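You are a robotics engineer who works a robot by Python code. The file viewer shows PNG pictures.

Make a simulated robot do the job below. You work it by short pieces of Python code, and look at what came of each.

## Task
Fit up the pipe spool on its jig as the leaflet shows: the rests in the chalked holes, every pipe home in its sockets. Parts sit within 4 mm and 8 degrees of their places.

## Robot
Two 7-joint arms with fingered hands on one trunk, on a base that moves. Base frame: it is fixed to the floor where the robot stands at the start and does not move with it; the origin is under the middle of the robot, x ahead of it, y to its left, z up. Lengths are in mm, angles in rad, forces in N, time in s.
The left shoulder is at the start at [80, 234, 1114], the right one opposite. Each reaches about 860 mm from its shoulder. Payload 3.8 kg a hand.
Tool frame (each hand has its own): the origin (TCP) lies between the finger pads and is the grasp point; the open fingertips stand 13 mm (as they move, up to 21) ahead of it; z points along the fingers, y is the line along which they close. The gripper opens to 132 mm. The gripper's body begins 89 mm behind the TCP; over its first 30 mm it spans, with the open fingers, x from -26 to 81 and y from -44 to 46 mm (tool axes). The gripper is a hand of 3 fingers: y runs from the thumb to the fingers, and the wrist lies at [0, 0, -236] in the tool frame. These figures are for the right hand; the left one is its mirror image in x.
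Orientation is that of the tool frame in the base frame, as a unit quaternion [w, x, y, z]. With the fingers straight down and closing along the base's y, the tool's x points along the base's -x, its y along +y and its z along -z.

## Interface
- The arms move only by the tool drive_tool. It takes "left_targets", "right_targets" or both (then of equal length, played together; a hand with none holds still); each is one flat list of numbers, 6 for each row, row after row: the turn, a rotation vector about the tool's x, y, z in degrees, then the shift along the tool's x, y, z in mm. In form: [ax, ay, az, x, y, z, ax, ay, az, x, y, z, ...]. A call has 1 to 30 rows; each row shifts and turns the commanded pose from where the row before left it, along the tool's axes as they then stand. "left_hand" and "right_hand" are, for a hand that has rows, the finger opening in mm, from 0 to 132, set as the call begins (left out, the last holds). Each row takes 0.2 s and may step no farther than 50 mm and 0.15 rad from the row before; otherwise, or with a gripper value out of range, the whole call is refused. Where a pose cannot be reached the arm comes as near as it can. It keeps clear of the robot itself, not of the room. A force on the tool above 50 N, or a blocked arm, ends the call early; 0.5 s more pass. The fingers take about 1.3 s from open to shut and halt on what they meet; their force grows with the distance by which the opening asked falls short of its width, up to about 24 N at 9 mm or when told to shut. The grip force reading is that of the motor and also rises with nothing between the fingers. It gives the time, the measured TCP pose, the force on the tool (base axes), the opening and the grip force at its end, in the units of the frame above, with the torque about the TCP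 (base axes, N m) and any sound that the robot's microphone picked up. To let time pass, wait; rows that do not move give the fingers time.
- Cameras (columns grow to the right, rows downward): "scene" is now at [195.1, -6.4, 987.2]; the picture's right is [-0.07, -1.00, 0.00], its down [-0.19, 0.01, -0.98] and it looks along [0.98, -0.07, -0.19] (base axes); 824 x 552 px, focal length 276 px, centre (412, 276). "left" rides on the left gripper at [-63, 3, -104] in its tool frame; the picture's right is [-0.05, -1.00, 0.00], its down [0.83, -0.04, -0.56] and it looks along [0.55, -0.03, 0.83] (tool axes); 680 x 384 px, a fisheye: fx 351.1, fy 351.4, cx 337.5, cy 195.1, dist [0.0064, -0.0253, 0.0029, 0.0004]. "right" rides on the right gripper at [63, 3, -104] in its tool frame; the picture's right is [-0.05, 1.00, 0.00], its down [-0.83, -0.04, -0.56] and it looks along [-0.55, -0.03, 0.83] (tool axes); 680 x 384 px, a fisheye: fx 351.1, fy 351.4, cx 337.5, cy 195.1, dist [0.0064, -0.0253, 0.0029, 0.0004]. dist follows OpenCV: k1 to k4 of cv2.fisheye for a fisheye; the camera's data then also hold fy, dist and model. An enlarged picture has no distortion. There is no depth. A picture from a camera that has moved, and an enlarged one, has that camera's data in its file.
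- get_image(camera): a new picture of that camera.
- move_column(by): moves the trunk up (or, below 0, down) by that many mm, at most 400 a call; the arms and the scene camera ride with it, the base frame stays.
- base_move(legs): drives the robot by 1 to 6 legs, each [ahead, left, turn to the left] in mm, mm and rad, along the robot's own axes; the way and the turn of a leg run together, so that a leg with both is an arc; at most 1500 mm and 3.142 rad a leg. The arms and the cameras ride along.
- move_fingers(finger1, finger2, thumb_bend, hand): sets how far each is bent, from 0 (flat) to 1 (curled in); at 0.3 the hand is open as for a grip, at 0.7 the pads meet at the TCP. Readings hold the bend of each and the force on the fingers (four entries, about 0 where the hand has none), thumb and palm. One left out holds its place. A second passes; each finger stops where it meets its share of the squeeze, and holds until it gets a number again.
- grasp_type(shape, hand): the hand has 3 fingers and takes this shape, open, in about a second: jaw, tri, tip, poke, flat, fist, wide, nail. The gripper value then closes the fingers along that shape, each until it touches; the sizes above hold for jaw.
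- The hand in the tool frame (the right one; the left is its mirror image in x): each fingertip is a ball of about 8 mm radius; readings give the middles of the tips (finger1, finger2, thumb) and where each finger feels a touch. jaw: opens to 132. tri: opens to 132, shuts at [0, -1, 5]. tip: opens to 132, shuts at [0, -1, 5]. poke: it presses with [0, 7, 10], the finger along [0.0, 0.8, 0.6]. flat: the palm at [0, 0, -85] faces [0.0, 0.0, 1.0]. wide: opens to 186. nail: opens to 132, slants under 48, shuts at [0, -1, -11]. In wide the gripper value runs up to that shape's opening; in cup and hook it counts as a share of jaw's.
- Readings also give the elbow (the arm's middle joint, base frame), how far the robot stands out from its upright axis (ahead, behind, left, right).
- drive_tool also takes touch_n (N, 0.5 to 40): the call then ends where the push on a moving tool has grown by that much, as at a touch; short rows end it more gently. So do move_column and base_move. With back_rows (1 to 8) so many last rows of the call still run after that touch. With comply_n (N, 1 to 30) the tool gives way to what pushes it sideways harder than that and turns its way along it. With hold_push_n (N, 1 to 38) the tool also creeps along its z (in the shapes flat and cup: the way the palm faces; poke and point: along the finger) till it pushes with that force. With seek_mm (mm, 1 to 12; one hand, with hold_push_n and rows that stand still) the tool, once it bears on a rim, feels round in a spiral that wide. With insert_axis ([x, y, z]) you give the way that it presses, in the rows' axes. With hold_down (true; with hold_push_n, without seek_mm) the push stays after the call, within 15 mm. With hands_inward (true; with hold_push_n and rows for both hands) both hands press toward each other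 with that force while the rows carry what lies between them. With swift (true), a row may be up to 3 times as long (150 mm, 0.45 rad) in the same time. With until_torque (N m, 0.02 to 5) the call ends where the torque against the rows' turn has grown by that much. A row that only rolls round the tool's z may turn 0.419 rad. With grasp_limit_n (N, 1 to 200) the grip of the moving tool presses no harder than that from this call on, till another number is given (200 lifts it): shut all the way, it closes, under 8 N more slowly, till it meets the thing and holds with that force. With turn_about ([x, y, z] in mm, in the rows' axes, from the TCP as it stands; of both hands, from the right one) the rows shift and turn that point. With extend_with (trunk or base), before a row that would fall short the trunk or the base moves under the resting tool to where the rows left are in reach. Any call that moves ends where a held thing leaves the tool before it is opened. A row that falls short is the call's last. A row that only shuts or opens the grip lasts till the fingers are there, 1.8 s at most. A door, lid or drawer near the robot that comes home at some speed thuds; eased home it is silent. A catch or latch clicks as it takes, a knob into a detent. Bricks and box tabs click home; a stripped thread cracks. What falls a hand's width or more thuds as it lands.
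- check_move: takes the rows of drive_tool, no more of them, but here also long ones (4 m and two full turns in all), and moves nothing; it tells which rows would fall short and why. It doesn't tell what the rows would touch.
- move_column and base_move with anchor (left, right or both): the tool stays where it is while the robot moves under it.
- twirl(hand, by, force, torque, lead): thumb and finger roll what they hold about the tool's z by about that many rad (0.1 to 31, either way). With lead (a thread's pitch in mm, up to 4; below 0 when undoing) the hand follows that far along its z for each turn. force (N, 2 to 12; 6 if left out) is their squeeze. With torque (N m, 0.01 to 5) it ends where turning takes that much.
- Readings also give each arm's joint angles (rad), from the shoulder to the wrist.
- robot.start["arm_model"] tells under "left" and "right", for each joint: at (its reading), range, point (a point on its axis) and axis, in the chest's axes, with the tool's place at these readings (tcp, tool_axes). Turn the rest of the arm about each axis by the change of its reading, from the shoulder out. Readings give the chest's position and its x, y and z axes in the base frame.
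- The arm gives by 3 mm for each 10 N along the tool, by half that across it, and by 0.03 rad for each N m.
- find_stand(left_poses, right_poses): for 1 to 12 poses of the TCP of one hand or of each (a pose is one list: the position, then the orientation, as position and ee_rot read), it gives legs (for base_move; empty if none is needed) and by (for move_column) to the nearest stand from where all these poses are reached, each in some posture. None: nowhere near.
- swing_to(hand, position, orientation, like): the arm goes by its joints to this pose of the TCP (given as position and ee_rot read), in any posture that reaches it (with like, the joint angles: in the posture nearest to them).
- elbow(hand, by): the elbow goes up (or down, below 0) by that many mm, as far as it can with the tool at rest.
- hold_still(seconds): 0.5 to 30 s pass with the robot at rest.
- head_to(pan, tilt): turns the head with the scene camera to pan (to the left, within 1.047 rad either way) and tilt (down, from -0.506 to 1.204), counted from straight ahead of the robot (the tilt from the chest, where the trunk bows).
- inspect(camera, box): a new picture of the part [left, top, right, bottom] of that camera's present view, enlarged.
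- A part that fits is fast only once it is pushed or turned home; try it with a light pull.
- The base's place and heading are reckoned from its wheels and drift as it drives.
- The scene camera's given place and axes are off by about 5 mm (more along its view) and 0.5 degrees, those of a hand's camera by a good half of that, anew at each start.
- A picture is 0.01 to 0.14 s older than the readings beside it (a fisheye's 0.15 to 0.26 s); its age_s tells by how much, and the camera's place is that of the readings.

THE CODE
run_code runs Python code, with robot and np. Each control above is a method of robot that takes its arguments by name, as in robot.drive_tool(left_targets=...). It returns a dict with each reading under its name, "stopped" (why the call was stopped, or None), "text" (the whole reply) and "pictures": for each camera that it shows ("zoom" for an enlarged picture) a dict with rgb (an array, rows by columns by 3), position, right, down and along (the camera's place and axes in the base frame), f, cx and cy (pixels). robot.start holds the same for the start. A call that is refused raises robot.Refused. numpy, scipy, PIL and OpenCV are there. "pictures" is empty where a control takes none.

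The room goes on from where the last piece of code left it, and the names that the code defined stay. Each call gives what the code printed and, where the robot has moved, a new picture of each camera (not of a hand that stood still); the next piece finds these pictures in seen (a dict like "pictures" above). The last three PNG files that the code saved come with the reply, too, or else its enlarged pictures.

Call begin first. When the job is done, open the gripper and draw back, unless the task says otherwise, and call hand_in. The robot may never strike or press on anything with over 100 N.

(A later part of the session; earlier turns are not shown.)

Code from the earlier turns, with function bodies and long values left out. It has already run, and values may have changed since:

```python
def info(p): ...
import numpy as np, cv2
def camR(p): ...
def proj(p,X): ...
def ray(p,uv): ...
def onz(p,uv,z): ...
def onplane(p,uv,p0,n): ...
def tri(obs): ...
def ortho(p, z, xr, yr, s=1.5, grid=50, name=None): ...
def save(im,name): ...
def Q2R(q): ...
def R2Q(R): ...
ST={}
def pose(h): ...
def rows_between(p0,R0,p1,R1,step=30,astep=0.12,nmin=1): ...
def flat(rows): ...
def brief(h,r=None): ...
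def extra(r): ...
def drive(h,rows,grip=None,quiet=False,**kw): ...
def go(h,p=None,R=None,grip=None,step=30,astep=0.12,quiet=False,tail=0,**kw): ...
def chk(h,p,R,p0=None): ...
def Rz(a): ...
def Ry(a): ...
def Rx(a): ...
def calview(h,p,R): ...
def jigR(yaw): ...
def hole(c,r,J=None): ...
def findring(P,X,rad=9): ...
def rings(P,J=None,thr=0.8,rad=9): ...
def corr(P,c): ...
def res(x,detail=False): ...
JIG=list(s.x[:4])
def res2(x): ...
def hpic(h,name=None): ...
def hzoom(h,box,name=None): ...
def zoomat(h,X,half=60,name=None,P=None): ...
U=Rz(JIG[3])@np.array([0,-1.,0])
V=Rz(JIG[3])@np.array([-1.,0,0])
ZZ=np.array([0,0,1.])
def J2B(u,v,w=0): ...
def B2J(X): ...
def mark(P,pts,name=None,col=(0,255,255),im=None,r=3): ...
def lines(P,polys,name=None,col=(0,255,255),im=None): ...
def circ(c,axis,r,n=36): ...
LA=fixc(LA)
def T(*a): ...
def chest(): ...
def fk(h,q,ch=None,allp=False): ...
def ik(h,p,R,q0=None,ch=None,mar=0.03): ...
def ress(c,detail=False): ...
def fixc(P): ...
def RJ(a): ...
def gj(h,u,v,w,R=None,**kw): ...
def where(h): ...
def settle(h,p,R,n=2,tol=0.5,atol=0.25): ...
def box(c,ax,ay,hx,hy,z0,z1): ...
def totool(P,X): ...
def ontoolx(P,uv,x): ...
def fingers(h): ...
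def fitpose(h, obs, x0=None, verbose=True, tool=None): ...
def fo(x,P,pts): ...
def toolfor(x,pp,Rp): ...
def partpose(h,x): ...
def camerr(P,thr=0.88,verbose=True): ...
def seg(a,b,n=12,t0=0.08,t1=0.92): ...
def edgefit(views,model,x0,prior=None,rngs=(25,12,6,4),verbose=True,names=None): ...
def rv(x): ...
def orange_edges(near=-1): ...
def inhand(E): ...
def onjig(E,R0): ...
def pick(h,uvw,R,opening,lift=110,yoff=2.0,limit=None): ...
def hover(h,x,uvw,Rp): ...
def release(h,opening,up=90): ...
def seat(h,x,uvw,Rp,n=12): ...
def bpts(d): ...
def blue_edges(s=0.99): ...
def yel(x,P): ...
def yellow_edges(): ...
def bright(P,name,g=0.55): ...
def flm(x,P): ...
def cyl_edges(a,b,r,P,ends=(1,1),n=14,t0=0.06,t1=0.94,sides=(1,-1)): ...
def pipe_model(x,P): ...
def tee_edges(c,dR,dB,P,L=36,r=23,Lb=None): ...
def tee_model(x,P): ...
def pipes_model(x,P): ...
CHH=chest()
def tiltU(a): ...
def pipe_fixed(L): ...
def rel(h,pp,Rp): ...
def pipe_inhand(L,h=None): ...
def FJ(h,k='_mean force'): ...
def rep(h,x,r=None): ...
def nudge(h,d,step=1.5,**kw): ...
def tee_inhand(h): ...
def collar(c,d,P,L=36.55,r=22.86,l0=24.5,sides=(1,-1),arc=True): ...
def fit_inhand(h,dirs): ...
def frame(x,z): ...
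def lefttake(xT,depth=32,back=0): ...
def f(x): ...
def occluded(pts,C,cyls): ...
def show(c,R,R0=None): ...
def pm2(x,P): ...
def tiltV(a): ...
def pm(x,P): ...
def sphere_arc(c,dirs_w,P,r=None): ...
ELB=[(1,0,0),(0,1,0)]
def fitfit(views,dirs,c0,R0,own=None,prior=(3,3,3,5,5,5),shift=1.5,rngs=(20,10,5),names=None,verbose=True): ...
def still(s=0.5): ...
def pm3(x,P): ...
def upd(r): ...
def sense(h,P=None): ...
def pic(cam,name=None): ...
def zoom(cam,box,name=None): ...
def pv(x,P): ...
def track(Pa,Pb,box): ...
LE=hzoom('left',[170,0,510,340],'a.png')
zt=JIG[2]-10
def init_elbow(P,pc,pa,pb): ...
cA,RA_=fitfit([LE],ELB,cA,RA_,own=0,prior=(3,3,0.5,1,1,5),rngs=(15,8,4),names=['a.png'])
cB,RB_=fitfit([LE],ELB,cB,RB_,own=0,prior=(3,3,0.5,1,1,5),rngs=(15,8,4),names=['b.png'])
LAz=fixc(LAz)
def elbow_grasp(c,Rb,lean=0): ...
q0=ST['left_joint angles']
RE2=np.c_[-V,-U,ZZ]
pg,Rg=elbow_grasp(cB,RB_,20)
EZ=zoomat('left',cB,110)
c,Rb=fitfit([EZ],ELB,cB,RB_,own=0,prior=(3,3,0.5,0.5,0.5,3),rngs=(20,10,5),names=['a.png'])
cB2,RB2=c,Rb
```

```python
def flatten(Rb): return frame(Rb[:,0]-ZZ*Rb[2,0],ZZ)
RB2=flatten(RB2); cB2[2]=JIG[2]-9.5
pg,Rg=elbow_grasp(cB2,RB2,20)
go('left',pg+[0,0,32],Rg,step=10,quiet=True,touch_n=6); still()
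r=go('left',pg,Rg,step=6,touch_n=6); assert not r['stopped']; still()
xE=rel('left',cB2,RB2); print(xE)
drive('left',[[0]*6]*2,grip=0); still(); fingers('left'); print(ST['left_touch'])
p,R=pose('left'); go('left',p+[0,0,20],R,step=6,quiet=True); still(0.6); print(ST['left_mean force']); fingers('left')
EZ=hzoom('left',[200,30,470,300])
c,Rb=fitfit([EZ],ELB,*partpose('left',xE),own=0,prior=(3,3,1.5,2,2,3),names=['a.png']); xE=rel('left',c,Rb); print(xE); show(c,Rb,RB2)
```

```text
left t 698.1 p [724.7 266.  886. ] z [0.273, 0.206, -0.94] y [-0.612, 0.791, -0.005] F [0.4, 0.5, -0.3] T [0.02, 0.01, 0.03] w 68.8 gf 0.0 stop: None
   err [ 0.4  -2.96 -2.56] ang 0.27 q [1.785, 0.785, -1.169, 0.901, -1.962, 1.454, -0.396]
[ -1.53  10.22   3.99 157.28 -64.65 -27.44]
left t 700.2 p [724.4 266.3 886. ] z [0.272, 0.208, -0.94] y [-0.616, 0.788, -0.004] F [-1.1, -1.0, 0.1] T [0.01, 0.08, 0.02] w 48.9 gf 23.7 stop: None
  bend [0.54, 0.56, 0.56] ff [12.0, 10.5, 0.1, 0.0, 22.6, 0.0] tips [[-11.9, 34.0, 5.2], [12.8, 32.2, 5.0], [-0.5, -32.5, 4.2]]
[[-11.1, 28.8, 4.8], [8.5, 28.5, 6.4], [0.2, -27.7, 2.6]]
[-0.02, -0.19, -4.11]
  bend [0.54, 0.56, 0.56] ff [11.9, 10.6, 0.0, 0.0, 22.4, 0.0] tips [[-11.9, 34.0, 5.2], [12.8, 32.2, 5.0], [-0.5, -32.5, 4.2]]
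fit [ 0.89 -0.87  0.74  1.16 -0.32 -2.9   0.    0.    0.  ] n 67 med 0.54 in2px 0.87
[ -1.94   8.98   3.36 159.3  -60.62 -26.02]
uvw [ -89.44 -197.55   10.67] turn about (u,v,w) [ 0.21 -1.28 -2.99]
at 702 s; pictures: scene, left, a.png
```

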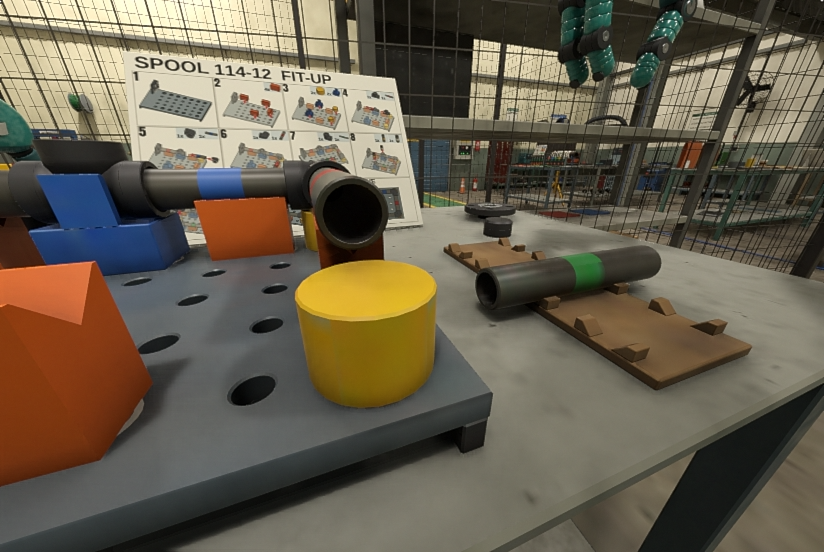

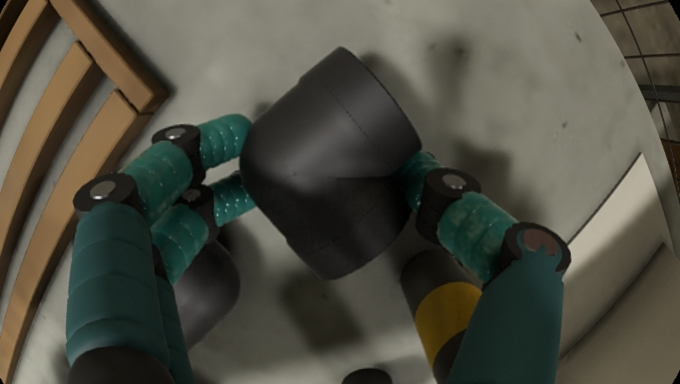

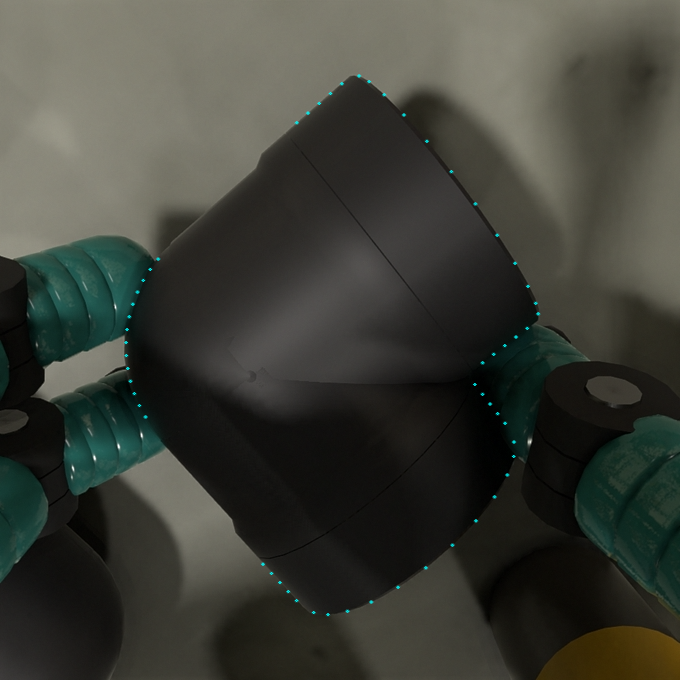

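```python
def carry(h,x,uvw,Rp,**kw):
    pt,Rt=toolfor(x,J2B(*uvw),Rp); kw.setdefault('quiet',True); r=go(h,pt,Rt,**kw); assert not r['stopped'],r['stopped']; return r
carry('left',xE,(-95,-185,100),RB2,step=20); carry('left',xE,(-110,-110,175),RB2,step=25); carry('left',xE,(-60,90,175),RB2,step=30)
r=upd(robot.move_column(by=72)); print(ST['chest position'],r['stopped']); where('left'); where('right')
carry('left',xE,(150,130,170),Rz(45)@RB2,step=30,astep=0.1)
carry('left',xE,(300,190,130),RE2,step=25,astep=0.1,quiet=False)
carry('left',xE,(300,218,85),RE2,step=15,quiet=False)
robot.head_to(pan=-0.6,tilt=0.75); still(0.6); fingers('left')
```

```text
[-13.7, 0.6, 1180.7] None
left uvw [-54.56  83.35 248.26] yaw 46.77 z [0.2542, 0.1989, -0.9465]
right uvw [560.4   78.21 228.56] yaw 0.0 z [-0.0017, 0.0061, -1.0]
left t 713.1 p [ 304.   -67.2 1025.7] z [-0.205, 0.244, -0.948] y [-0.739, -0.673, -0.013] F [-0.4, -0.1, -4.3] T [-0.01, 0.0, 0.02] w 47.4 gf 23.5 stop: None
   err [-1.14  0.76 -0.73] ang 0.41 q [2.059, 0.325, -1.501, 1.541, -1.011, 1.606, 2.306]
left t 714.4 p [276.9 -65.8 983.1] z [-0.214, 0.244, -0.946] y [-0.735, -0.678, -0.009] F [1.2, -0.2, -4.4] T [-0.01, 0.0, 0.0] w 47.4 gf 23.6 stop: None
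   err [-0.38 -0.64  1.67] ang 0.5 q [2.011, 0.298, -1.546, 1.639, -1.054, 1.508, 2.391]
  bend [0.55, 0.56, 0.56] ff [12.7, 11.2, 0.1, 0.0, 26.5, 0.0] tips [[-12.3, 32.4, 4.6], [12.5, 30.2, 4.6], [-0.5, -32.5, 4.2]]
at 716 s; pictures: scene, right, left
```

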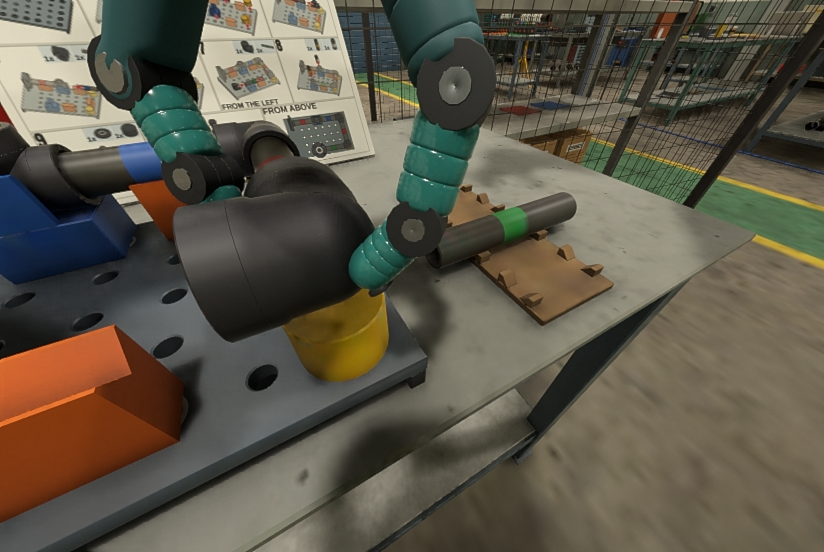

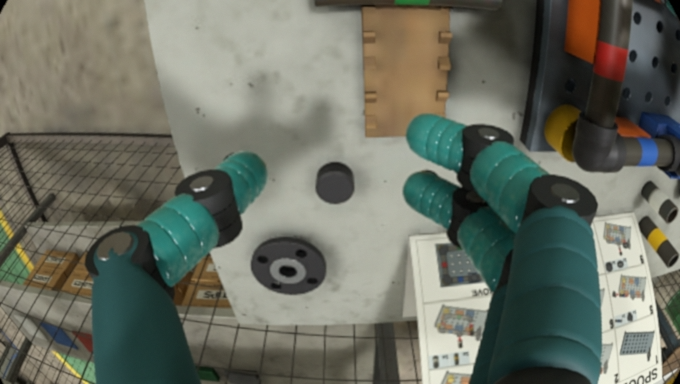

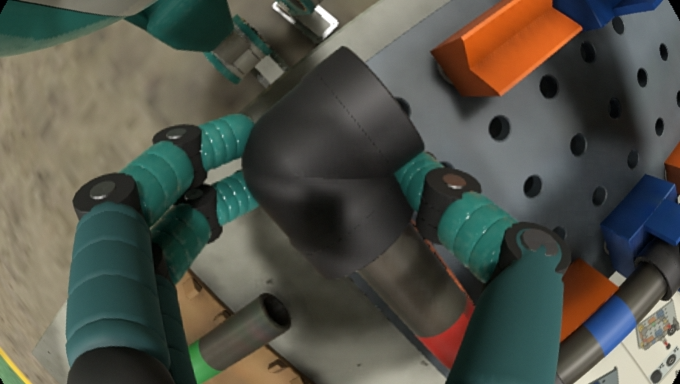

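```python
gj('right',500,140,170,RJ(70),quiet=True,step=40,astep=0.14,grip=132)
gj('right',470,170,110,tiltU(-35)@RJ(90)); 
carry('left',xE,(300,218,70),RE2,step=10); still(0.6)
c=partpose('left',xE)[0]
EZ=hzoom('left',[200,30,470,300]); ER=zoomat('right',c-V*20,75); ES=zoomat('scene',c,130)
c,Rb=fitfit([EZ,ER,ES],ELB,*partpose('left',xE),own=0,names=['a.png','b.png','c.png']); xE=rel('left',c,Rb); print(xE); show(c,Rb,RE2)
```

```text
right t 719.8 p [ 300.3 -244.1 1002.3] z [0.054, 0.577, -0.815] y [-0.996, 0.095, 0.001] F [0.1, 0.0, -0.7] T [0.02, 0.0, -0.03] w 131.2 gf 0.0 stop: None
   err [ 0.8  -1.11 -1.44] ang 0.53 q [0.504, 1.897, -0.482, 2.314, 2.278, -0.867, -2.585]
fit [ 0.64  0.83  0.02  2.05  0.58  0.04 -0.   -0.   -0.   -0.77 -3.92  1.65  0.29 -0.92  0.09] n 167 med 0.57 in2px 0.78
[ -2.11   7.95   3.42 160.94 -61.53 -24.08]
uvw [296.98 217.44  70.55] turn about (u,v,w) [-0.73 -2.18  0.06]
at 721 s; pictures: scene, right, left, a.png, b.png, c.png
```

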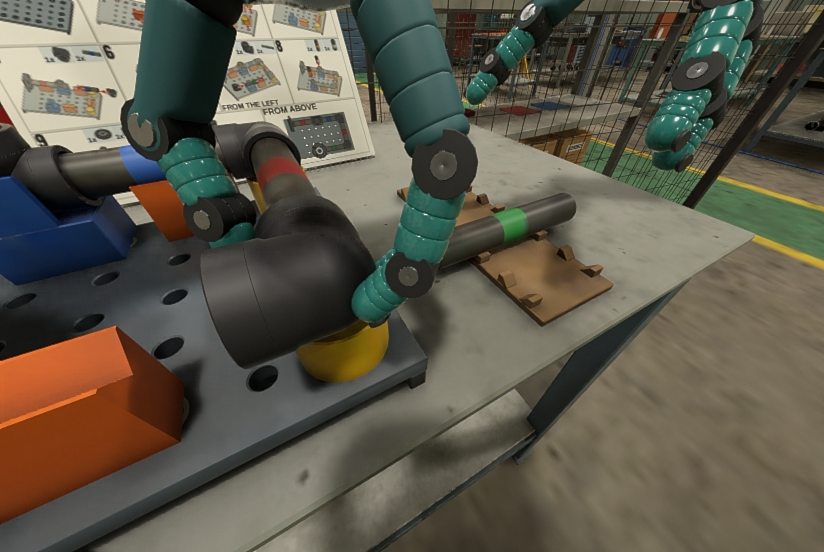

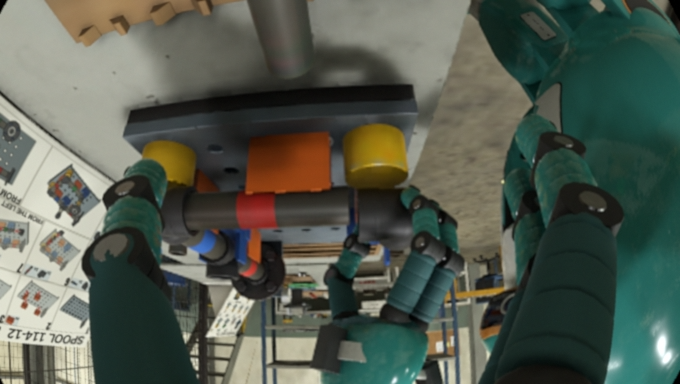

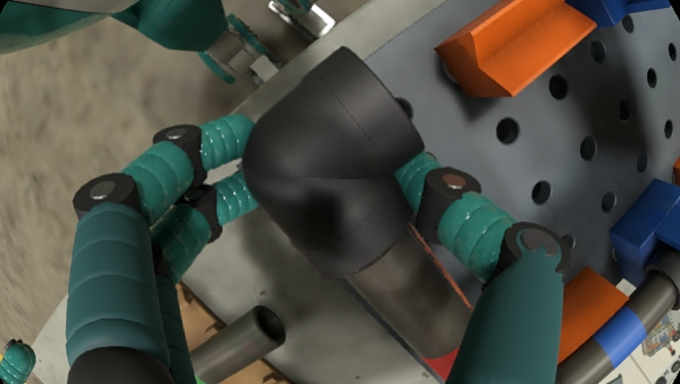

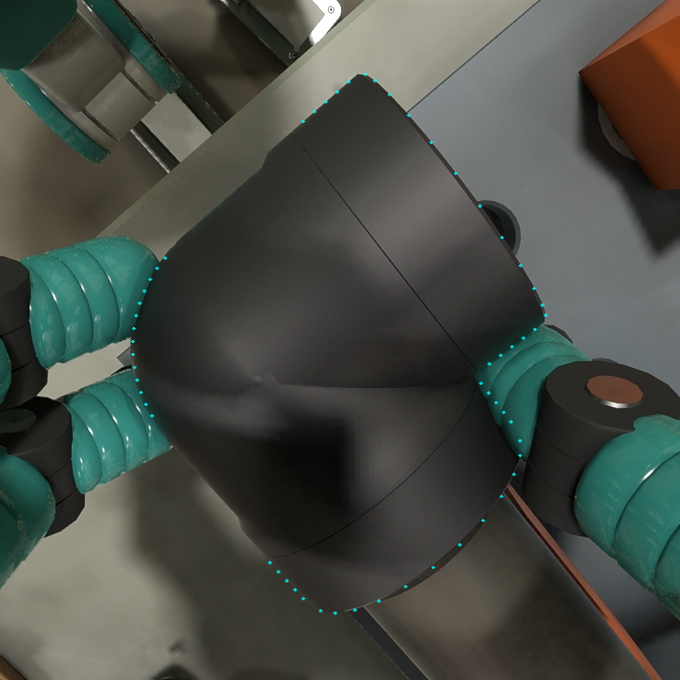

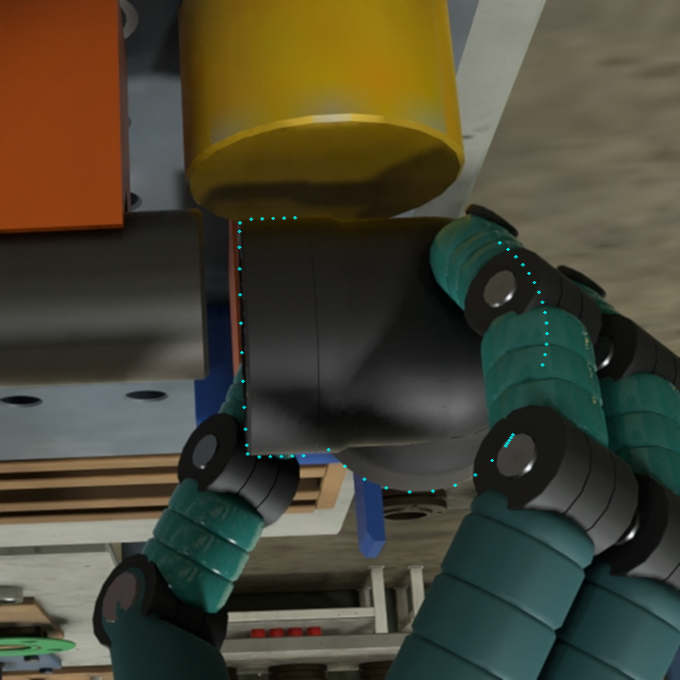

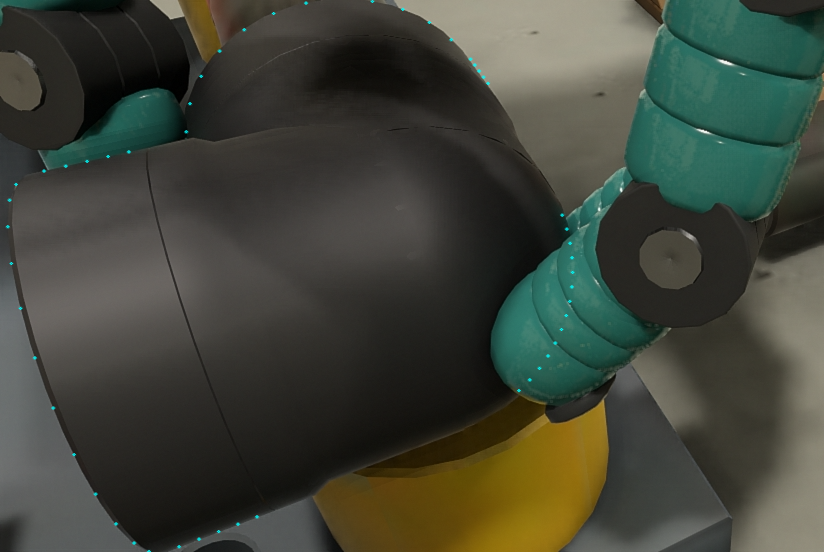

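```python
def relfit(views,dirs,c0,R0,leg,e0,dp,Lp=50,names=None,rngs=(12,8,4)):
    """fitting (c0,R0) and a pipe that ends at e0 and runs along dp: -> pipe end minus mouth, in u,v,w"""
    def parts(x,P):
        i=[k for k,v in enumerate(views) if v is P][0]; sh=x[9+3*i:12+3*i]
        c=c0+x[:3]+sh; Rb=rv(x[3:6])@R0; dw=[Rb@np.array(d,float) for d in dirs]; E=[]
        for d in dw: E+=collar(c,d,P)
        if len(dirs)==2: E.append(sphere_arc(c,dw,P))
        e=e0+x[6:9]+sh; E+=cyl_edges(e,e+dp*Lp,16.7,P,ends=(1,0),n=16)
        return E,c,dw,e
    x=np.zeros(9+3*len(views)); masks={}
    for i,P in enumerate(views):
        E,c,dw,e=parts(x,P); cy=[(c,d,36.55,22.86 if len(dirs)==3 else 21.5) for d in dw]+[(e,dp,150,16.7)]
        masks[i]=[~occluded(q,np.asarray(P['position'],float),cy) for q in E]
    def m(xx,P):
        i=[k for k,v in enumerate(views) if v is P][0]
        return [e[k] for e,k in zip(parts(xx,P)[0],masks[i]) if k.sum()>=3]
    x=edgefit(views,m,x,prior=[3,3,3,3,3,3,3,3,3]+[1.5]*(3*len(views)),rngs=rngs,names=names,verbose=False)
    c=c0+x[:3]; Rb=rv(x[3:6])@R0; mouth=c+Rb@np.array(dirs[leg],float)*36.55; d=B2J(e0+x[6:9])-B2J(mouth)
    print('pipe end',B2J(e0+x[6:9]),'minus mouth',d,'fitting',B2J(c),'turn',np.c_[U,V,ZZ].T@x[3:6]); return d,c,Rb
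carry('left',xE,(299.5,216.5,67),RE2,step=5); still(0.6)
r=nudge('left',(0,0,-8),step=1,touch_n=3.5); rep('left',xE,r); show(*partpose('left',xE),RE2)
c,Rb=partpose('left',xE)
EZ=hzoom('left',[220,90,490,360]); ER=zoomat('right',c-V*30,70); ES=zoomat('scene',c-V*30,150)
d,_,_=relfit([EZ,ER,ES],ELB,c,Rb,0,J2B(300,174.5,61.5),-V,names=['a.png','b.png','c.png'])
```

```text
part [300.44 216.65  62.96] F(u,v,w) [ 0.08  0.22 -2.63] T [-0.03, 0.02, -0.05] w 47.4 | stopped in row 8 (left hand): the force on the tool changed 
uvw [300.44 216.65  62.96] turn about (u,v,w) [-0.22 -0.05  0.03]
pipe end [299.86 174.77  62.34] minus mouth [-0.74 -5.41 -0.66] fitting [301.05 216.73  63.06] turn [ 0.11 -0.69  0.65]
at 725 s; pictures: scene, left, a.png, b.png, c.png
```

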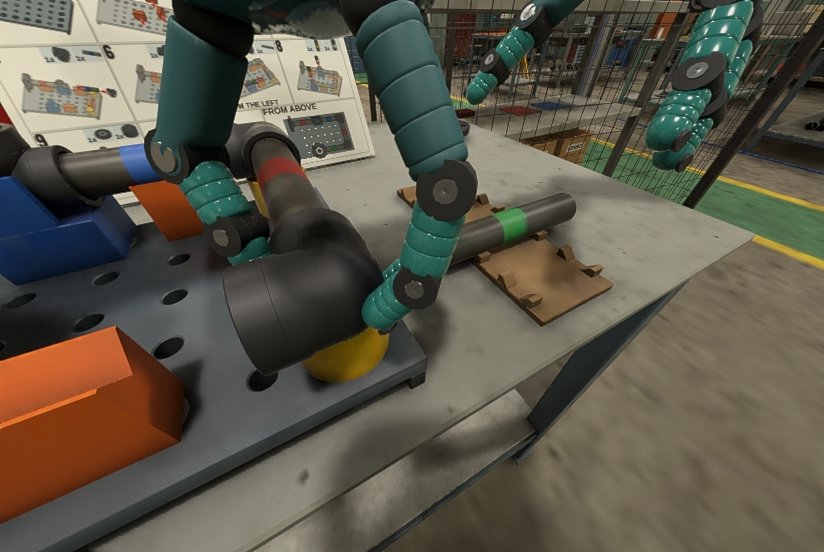

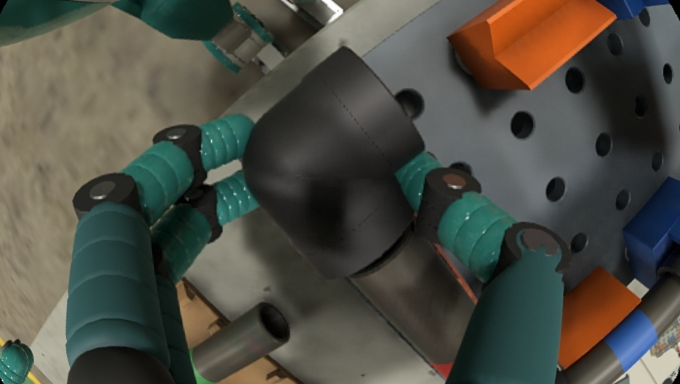

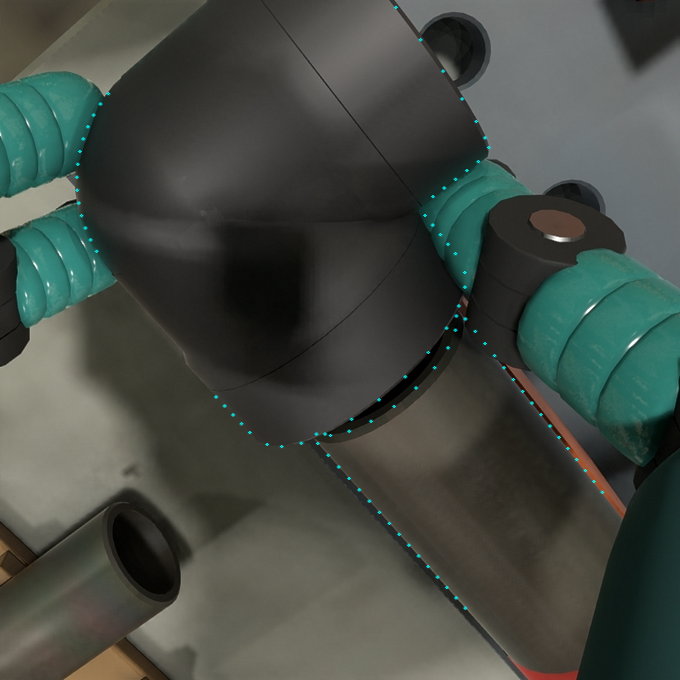

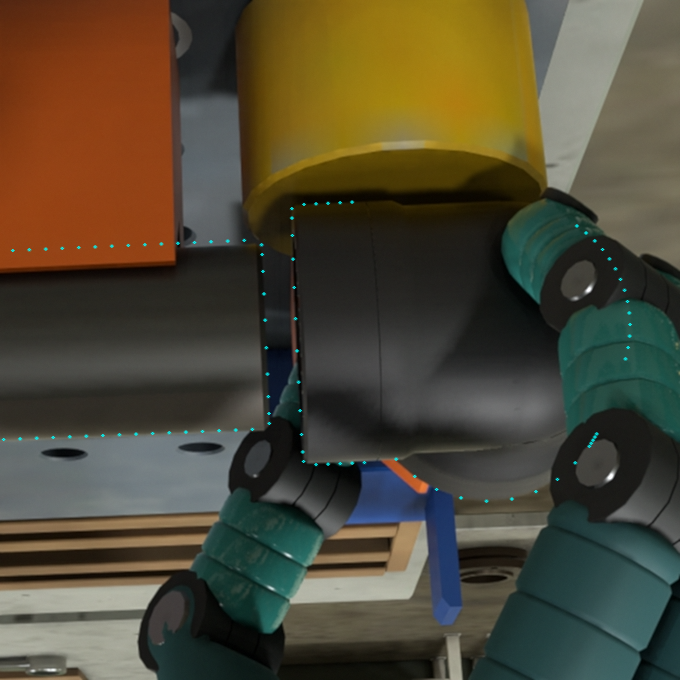

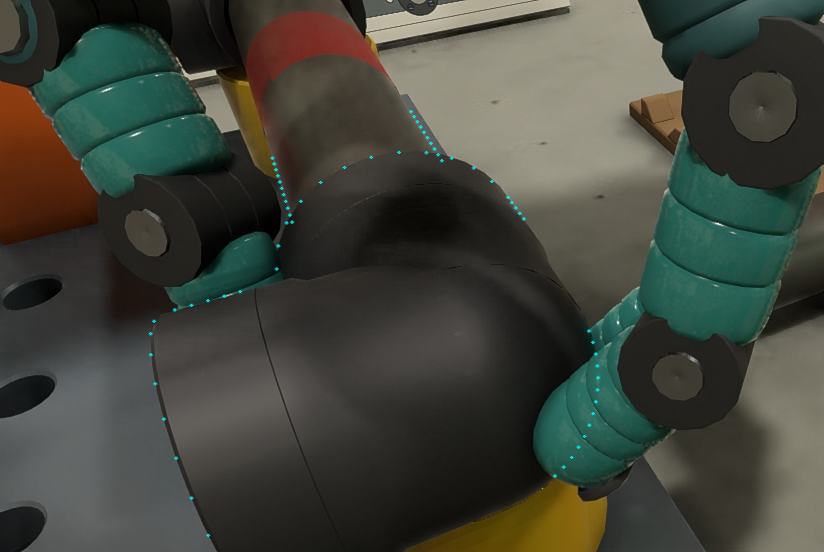

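```python
u_,v_=proj(hpic('right'),J2B(300,135,62)); bx=[u_-85,v_-85,u_+85,v_+85]; Z0=hzoom('right',bx)
bp=proj(Z0,J2B(316,114,66)).astype(int); op=proj(Z0,J2B(317,160,10)).astype(int)
def bandshift():
    Z1=hzoom('right',bx); return track(Z0,Z1,(bp[0]-60,bp[1]-50,bp[0]+50,bp[1]+70))-track(Z0,Z1,(op[0]-60,op[1]-60,op[0]+60,op[1]+60)),Z1
r=nudge('left',(-0.6,-4,-0.2),step=1); rep('left',xE,r)
for dv in (3,3,3,2,1.5,1.5,1.5,1.5):
    r=nudge('left',(0,-dv,0),step=1,touch_n=5); rep('left',xE,r); d,Z1=bandshift(); print('    band px',d)
    if r['stopped'] or FJ('left')[1]>2.2 or d[0]<=-3: break
save(Z1['rgb'],'a.png')
```

```text
part [299.38 213.07  62.14] F(u,v,w) [ 0.31 -0.09 -3.14] T [-0.02, 0.02, -0.02] w 47.4 | 
part [300.22 211.2   62.43] F(u,v,w) [ 0.26  0.01 -3.58] T [-0.05, 0.02, 0.03] w 47.4 | 
    band px [ 0 -1]
part [299.49 207.33  62.39] F(u,v,w) [ 0.   -0.15 -2.71] T [-0.01, 0.0, -0.02] w 47.4 | 
    band px [ 0 -1]
part [299.94 203.54  61.74] F(u,v,w) [-0.22 -0.29 -2.78] T [-0.02, 0.0, 0.0] w 47.4 | 
    band px [0 0]
part [299.83 202.53  62.02] F(u,v,w) [ 0.66  0.8  -0.51] T [-0.04, 0.07, 0.0] w 47.4 | 
    band px [ 0 -1]
part [299.35 200.01  61.73] F(u,v,w) [-0.4   0.16 -3.08] T [-0.01, -0.02, -0.01] w 47.4 | 
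    band px [ 0 -2]
part [300.   199.34  62.05] F(u,v,w) [-0.03 -0.06 -3.21] T [-0.06, -0.03, 0.01] w 47.4 | 
    band px [ 0 -2]
part [299.57 198.14  61.98] F(u,v,w) [-0.    0.06 -3.17] T [0.0, -0.03, 0.0] w 47.4 | 
    band px [ 0 -1]
part [299.8  197.95  61.98] F(u,v,w) [-0.76  1.88 -2.75] T [0.0, -0.01, -0.02] w 47.4 | 
    band px [ 0 -2]
at 738 s; pictures: scene, left, a.png
```

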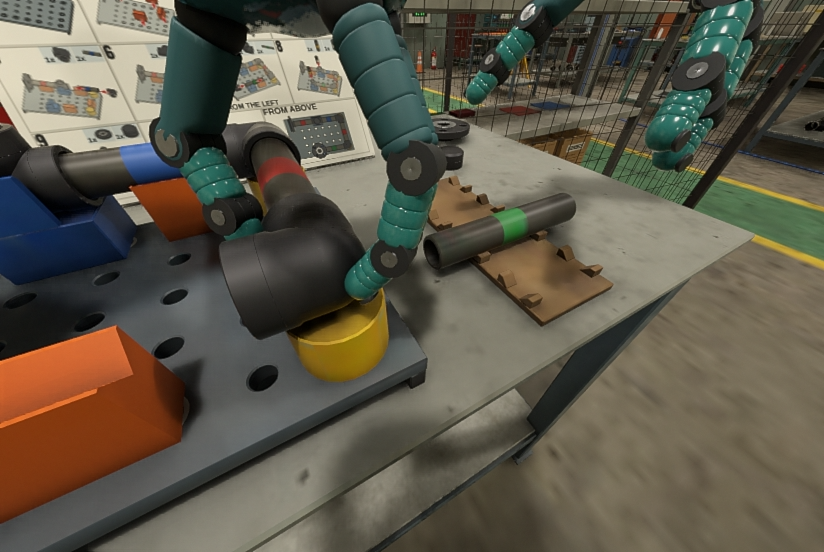

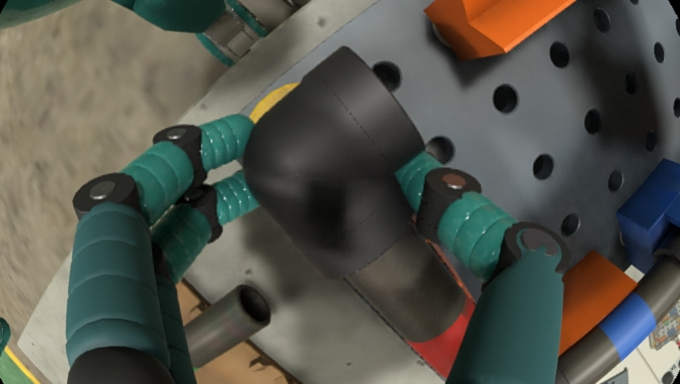

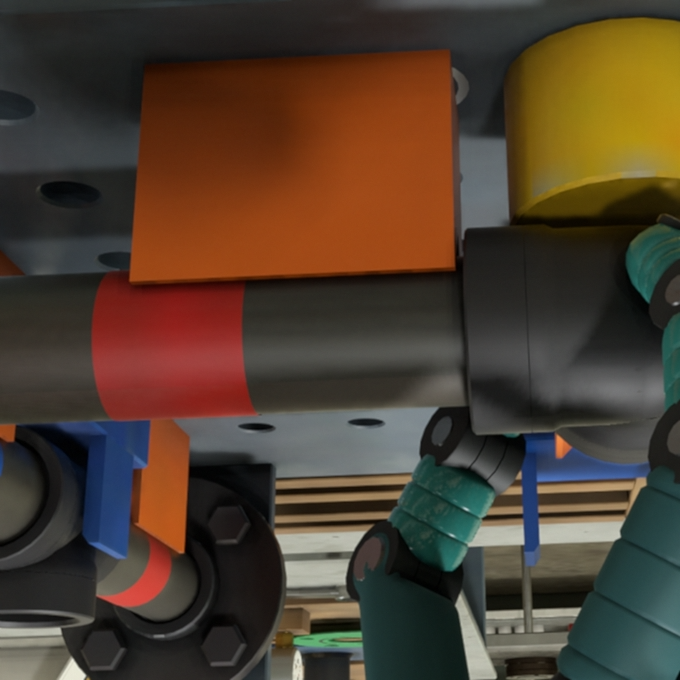

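```python
r=nudge('left',(0,0.3,-0.6),step=1); rep('left',xE,r)
drive('left',[[0]*6]*3,grip=62); still(0.5)
p,R=pose('left'); go('left',p+[0,0,60],R,step=15,quiet=True); still(1)
c=J2B(300,198.3,62)
EZ=zoomat('left',c,100); ER=zoomat('right',c,70); ES=zoomat('scene',c,130)
cE2,RbE2=fitfit([EZ,ER,ES],ELB,c,RE2,own=None,shift=1.0,names=['a.png','b.png','c.png']); show(cE2,RbE2,RE2)
```

```text
part [299.81 197.89  61.99] F(u,v,w) [-1.33  2.15 -2.89] T [-0.01, -0.01, -0.03] w 47.4 | 
left t 740.1 p [298.5 -66.8 955.9] z [-0.2, 0.218, -0.955] y [-0.737, -0.676, 0.0] F [1.1, -0.4, 0.0] T [-0.02, -0.02, 0.01] w 61.7 gf 0.0 stop: None
fit [ 0.25 -1.    0.72 -0.07  0.22  0.07  0.01  1.28 -0.25 -0.4  -3.16  0.97  0.42  0.74 -0.61] n 177 med 0.42 in2px 0.9
uvw [300.97 197.95  62.72] turn about (u,v,w) [-0.21  0.09  0.07]
at 743 s; pictures: scene, left, a.png, b.png, c.png
```

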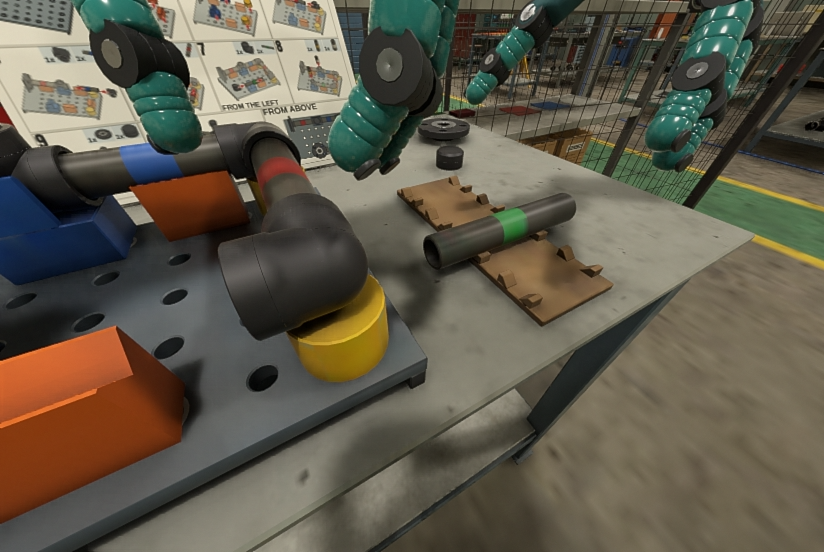

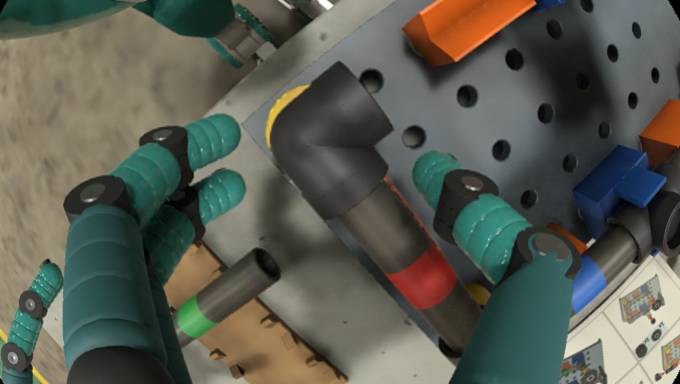

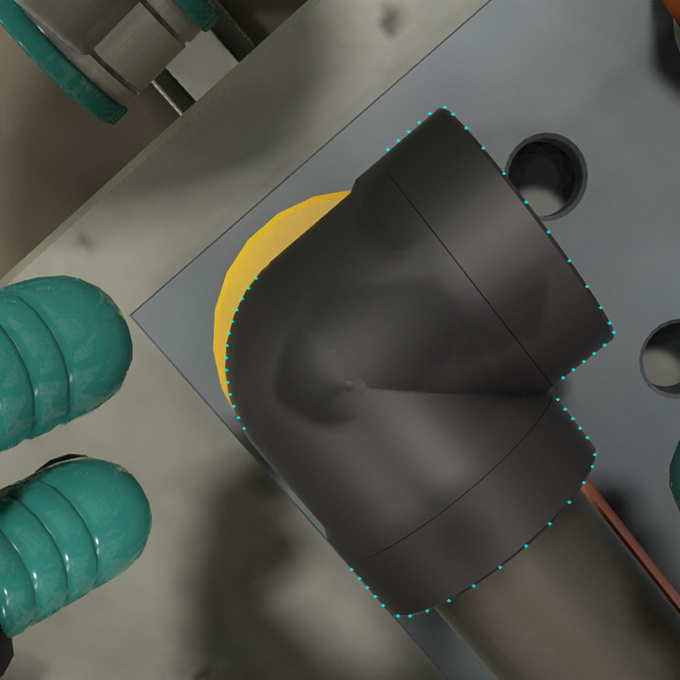

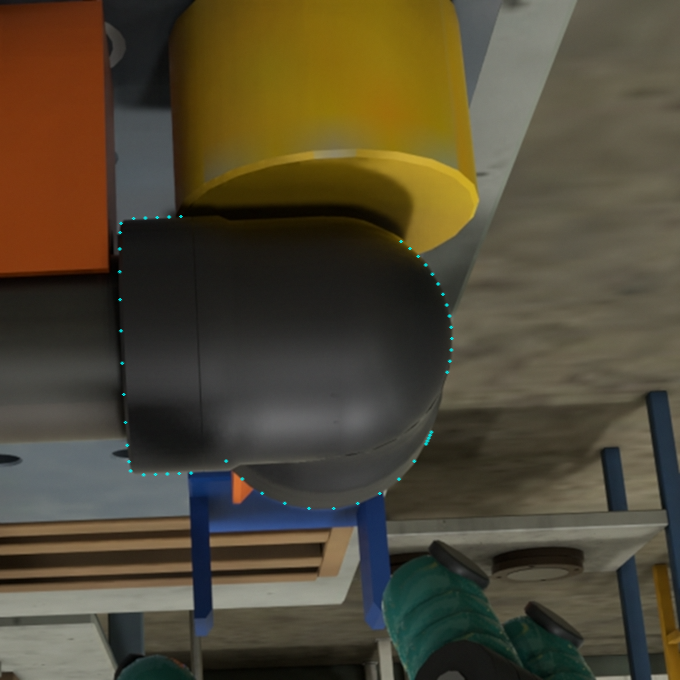

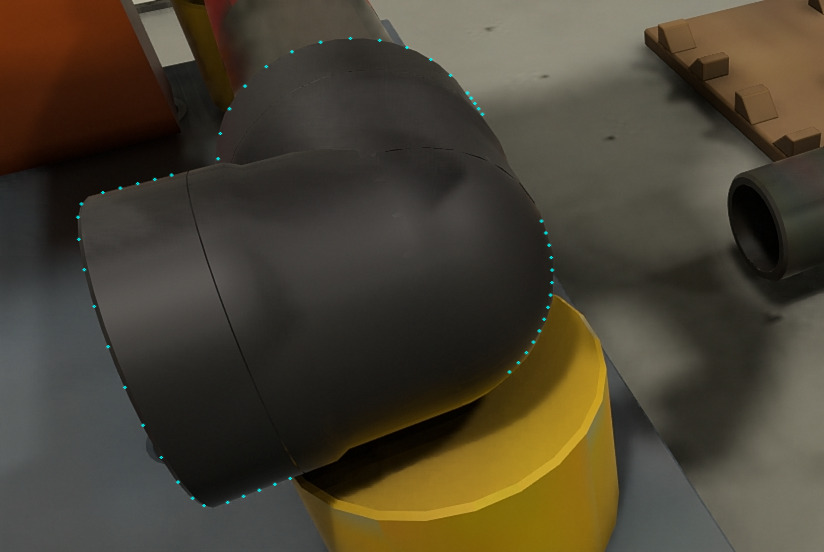

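```python
gj('left',250,150,190,None,quiet=True); gj('left',-80,100,200,RJ(90),quiet=True,step=40,astep=0.14)
gj('right',489,120,150,RJ(10),quiet=True,step=40,astep=0.14,grip=46); gj('right',489,139,110,RJ(-90),quiet=True,step=40,astep=0.14)
gj('right',489,139.5,62,RJ(-90)); still(0.6)
Z=hzoom('right',[150,0,530,384])
xt=edgefit([Z],pipe_fixed(177.5),[489.5,139.5,-7.6,0],prior=[3,3,0.5,2],rngs=(12,6,4),names=['a.png'])
cp=J2B(xt[0],xt[1],-7.6)
pick('right',B2J(cp+ZZ*5.3),RJ(-90),46,lift=0,yoff=0.5); still(0.5)
p,R=pose('right'); xo=rel('right',cp,RJ(-90)); xo[3]=0; print(xo)
go('right',p+[0,0,35],R,step=10,quiet=True); go('right',p+[0,0,140],R,step=25,quiet=True)
gj('right',400,140,140,RJ(-90),quiet=True); robot.head_to(pan=-0.8,tilt=0.25); still(0.6); print(ST['right_mean force']); fingers('right')
Z=hzoom('right',[150,0,530,384]); S=zoomat('scene',pose('right')[0],130)
xo=edgefit([Z],pipe_inhand(177.5,'right'),xo,prior=[2,3,1,0.01,0.5,3],rngs=(12,6,4),names=['b.png'])
x3=edgefit([S],pipe_inhand(177.5,'right'),xo,prior=[2,2,2,0.01,2,0.2],rngs=(12,6,4),names=['c.png'])
```

```text
right t 752.9 p [ 328.2 -265.8  956.4] z [0.001, 0.001, -1.0] y [0.996, -0.093, 0.001] F [0.2, -0.8, 0.5] T [-0.02, 0.03, 0.01] w 45.7 gf 0.1 stop: None
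   err [ 0.25 -0.86  0.66] ang 0.4 q [1.07, 1.41, -0.85, 2.311, 1.588, -1.58, 1.237]
fit [490.24 139.83  -7.81   0.  ] n 39 med 0.41 in2px 0.97
right uvw [490.07 138.51  -1.17] yaw -90.06 z [0.0006, 0.0003, -1.0]
right t 758.4 p [ 330.1 -266.7  891.5] z [0.003, 0.003, -1.0] y [0.995, -0.099, 0.003] F [-2.2, 0.5, -0.5] T [-0.01, 0.0, -0.01] w 29.1 gf 23.7 stop: None
  bend [0.62, 0.62, 0.61] ff [10.2, 10.2, 0.0, 0.0, 22.4, 0.1] tips [[12.5, 21.1, 5.1], [-12.3, 20.9, 5.5], [0.3, -22.5, 3.9]]
[-0.1  -1.39  5.77  0.   -0.05 -0.08]
[0.37, -0.04, -4.08]
  bend [0.62, 0.62, 0.61] ff [10.7, 10.7, 0.1, 0.1, 21.6, 0.0] tips [[12.5, 21.1, 5.1], [-12.3, 20.9, 5.5], [0.3, -22.5, 3.9]]
fit [-1.22 -0.64  6.69  0.    0.04 -0.08] n 52 med 0.38 in2px 0.96
fit [-1.15  0.88  6.53  0.   -0.01 -0.05] n 55 med 0.38 in2px 0.91
at 765 s; pictures: scene, right, left, a.png, b.png, c.png
```

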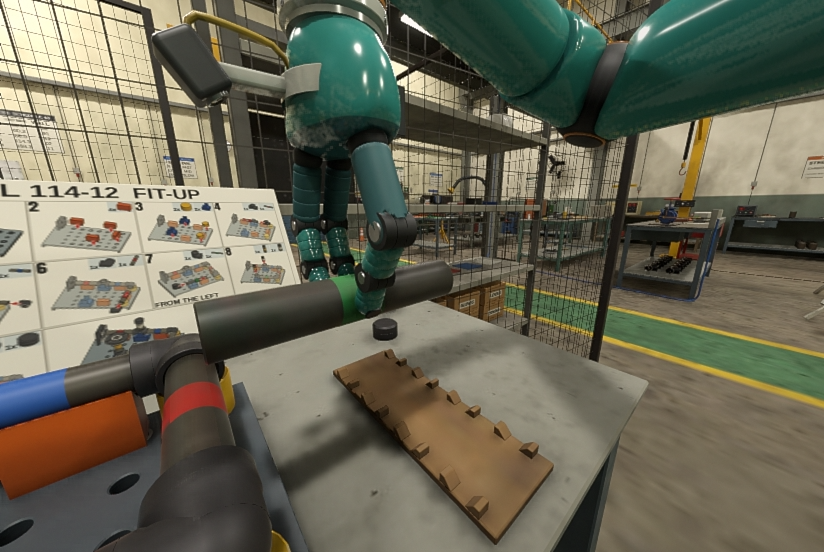

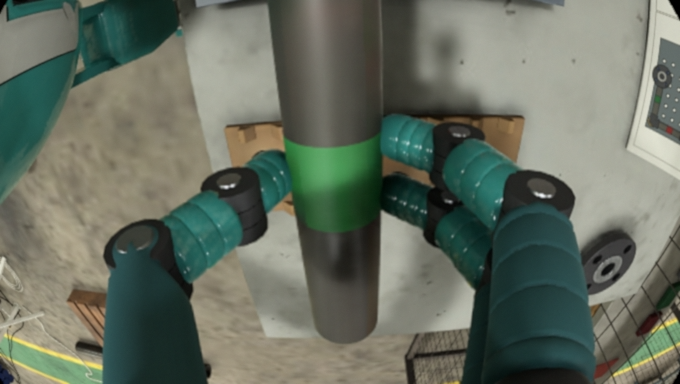

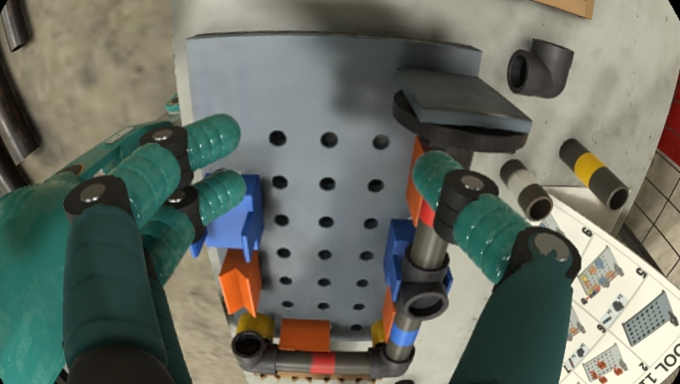

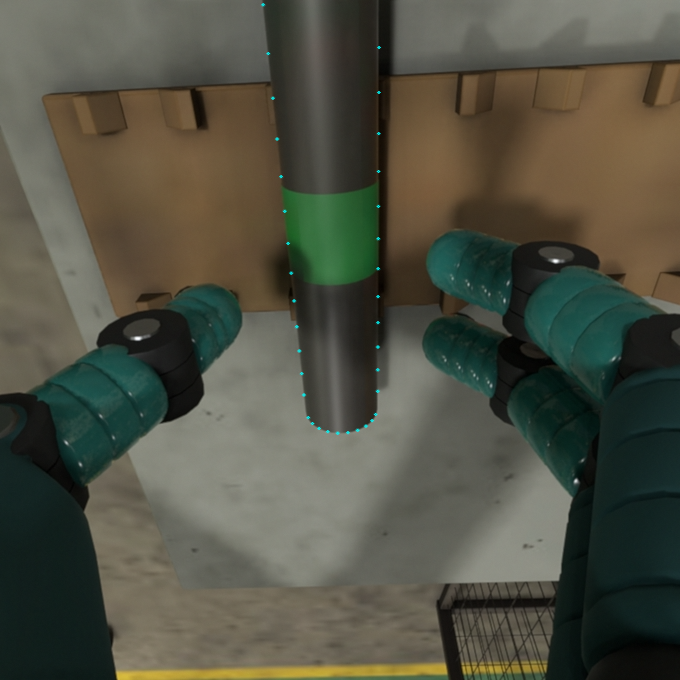

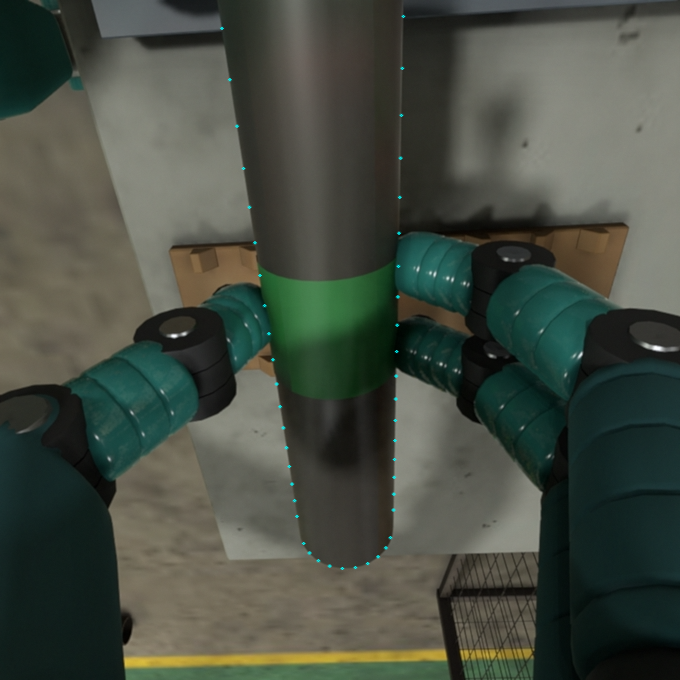

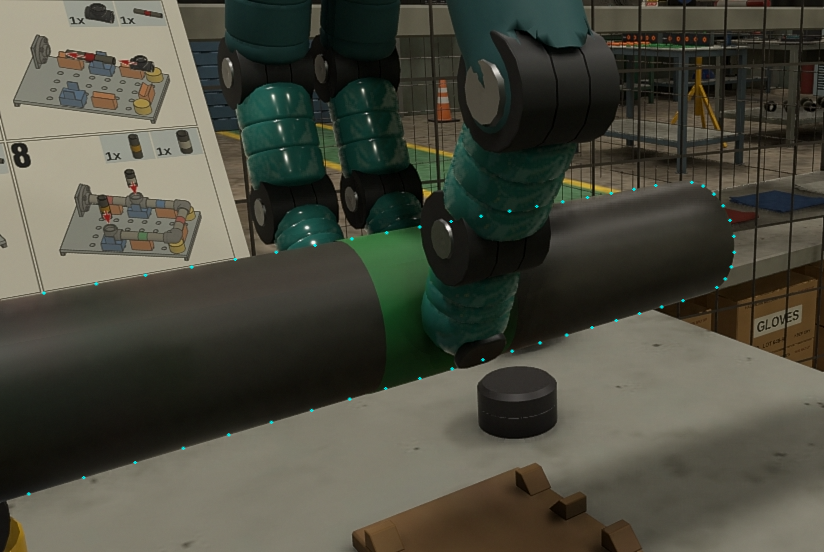

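```python
robot.head_to(pan=-0.2,tilt=0.7)
carry('right',xo,(168,170,135),RJ(-90),step=30); carry('right',xo,(168,200,110),RJ(-90),step=20)
hover('right',xo,(168,200,72),RJ(-90)); brief('right')
pp=B2J(partpose('right',xo)[0])
r=nudge('right',(168.5-pp[0],199.7-pp[1],-13),touch_n=3.5); rep('right',xo,r); show(*partpose('right',xo),RJ(-90))
Z=hzoom('right',[210,124,470,384]); ES=zoomat('scene',J2B(265,199,62),130); EL=zoomat('left',J2B(265,199,62),57)
c,Rp=partpose('right',xo)
d,_,_=relfit([Z,ES],ELB,cE2,RbE2,1,c+U*88.75,-U,Lp=45,names=['a.png','b.png'])
```

```text
right uvw [167.14 199.05  79.29] yaw -90.2 z [-0.0032, -0.0008, -1.0]
part at [168.37 199.72  72.6 ]
right t 771.5 p [300.84  61.26 973.03] z [-0.003, -0.001, -1.0] y [0.995, -0.103, -0.003] F [0.4, 0.0, -3.6] T [-0.01, 0.0, 0.0] w 28.5 gf 24.0 stop: None
part [168.1  198.74  61.31] F(u,v,w) [ 0.46  0.34 -0.51] T [0.03, 0.02, -0.01] w 28.7 | 
uvw [168.1  198.74  61.31] turn about (u,v,w) [-0.08  0.11 -0.09]
pipe end [256.49 198.95  62.01] minus mouth [-6.35  1.09 -0.45] fitting [299.39 197.93  62.68] turn [-0.11  0.27 -0.18]
at 774 s; pictures: scene, right, a.png, b.png
```

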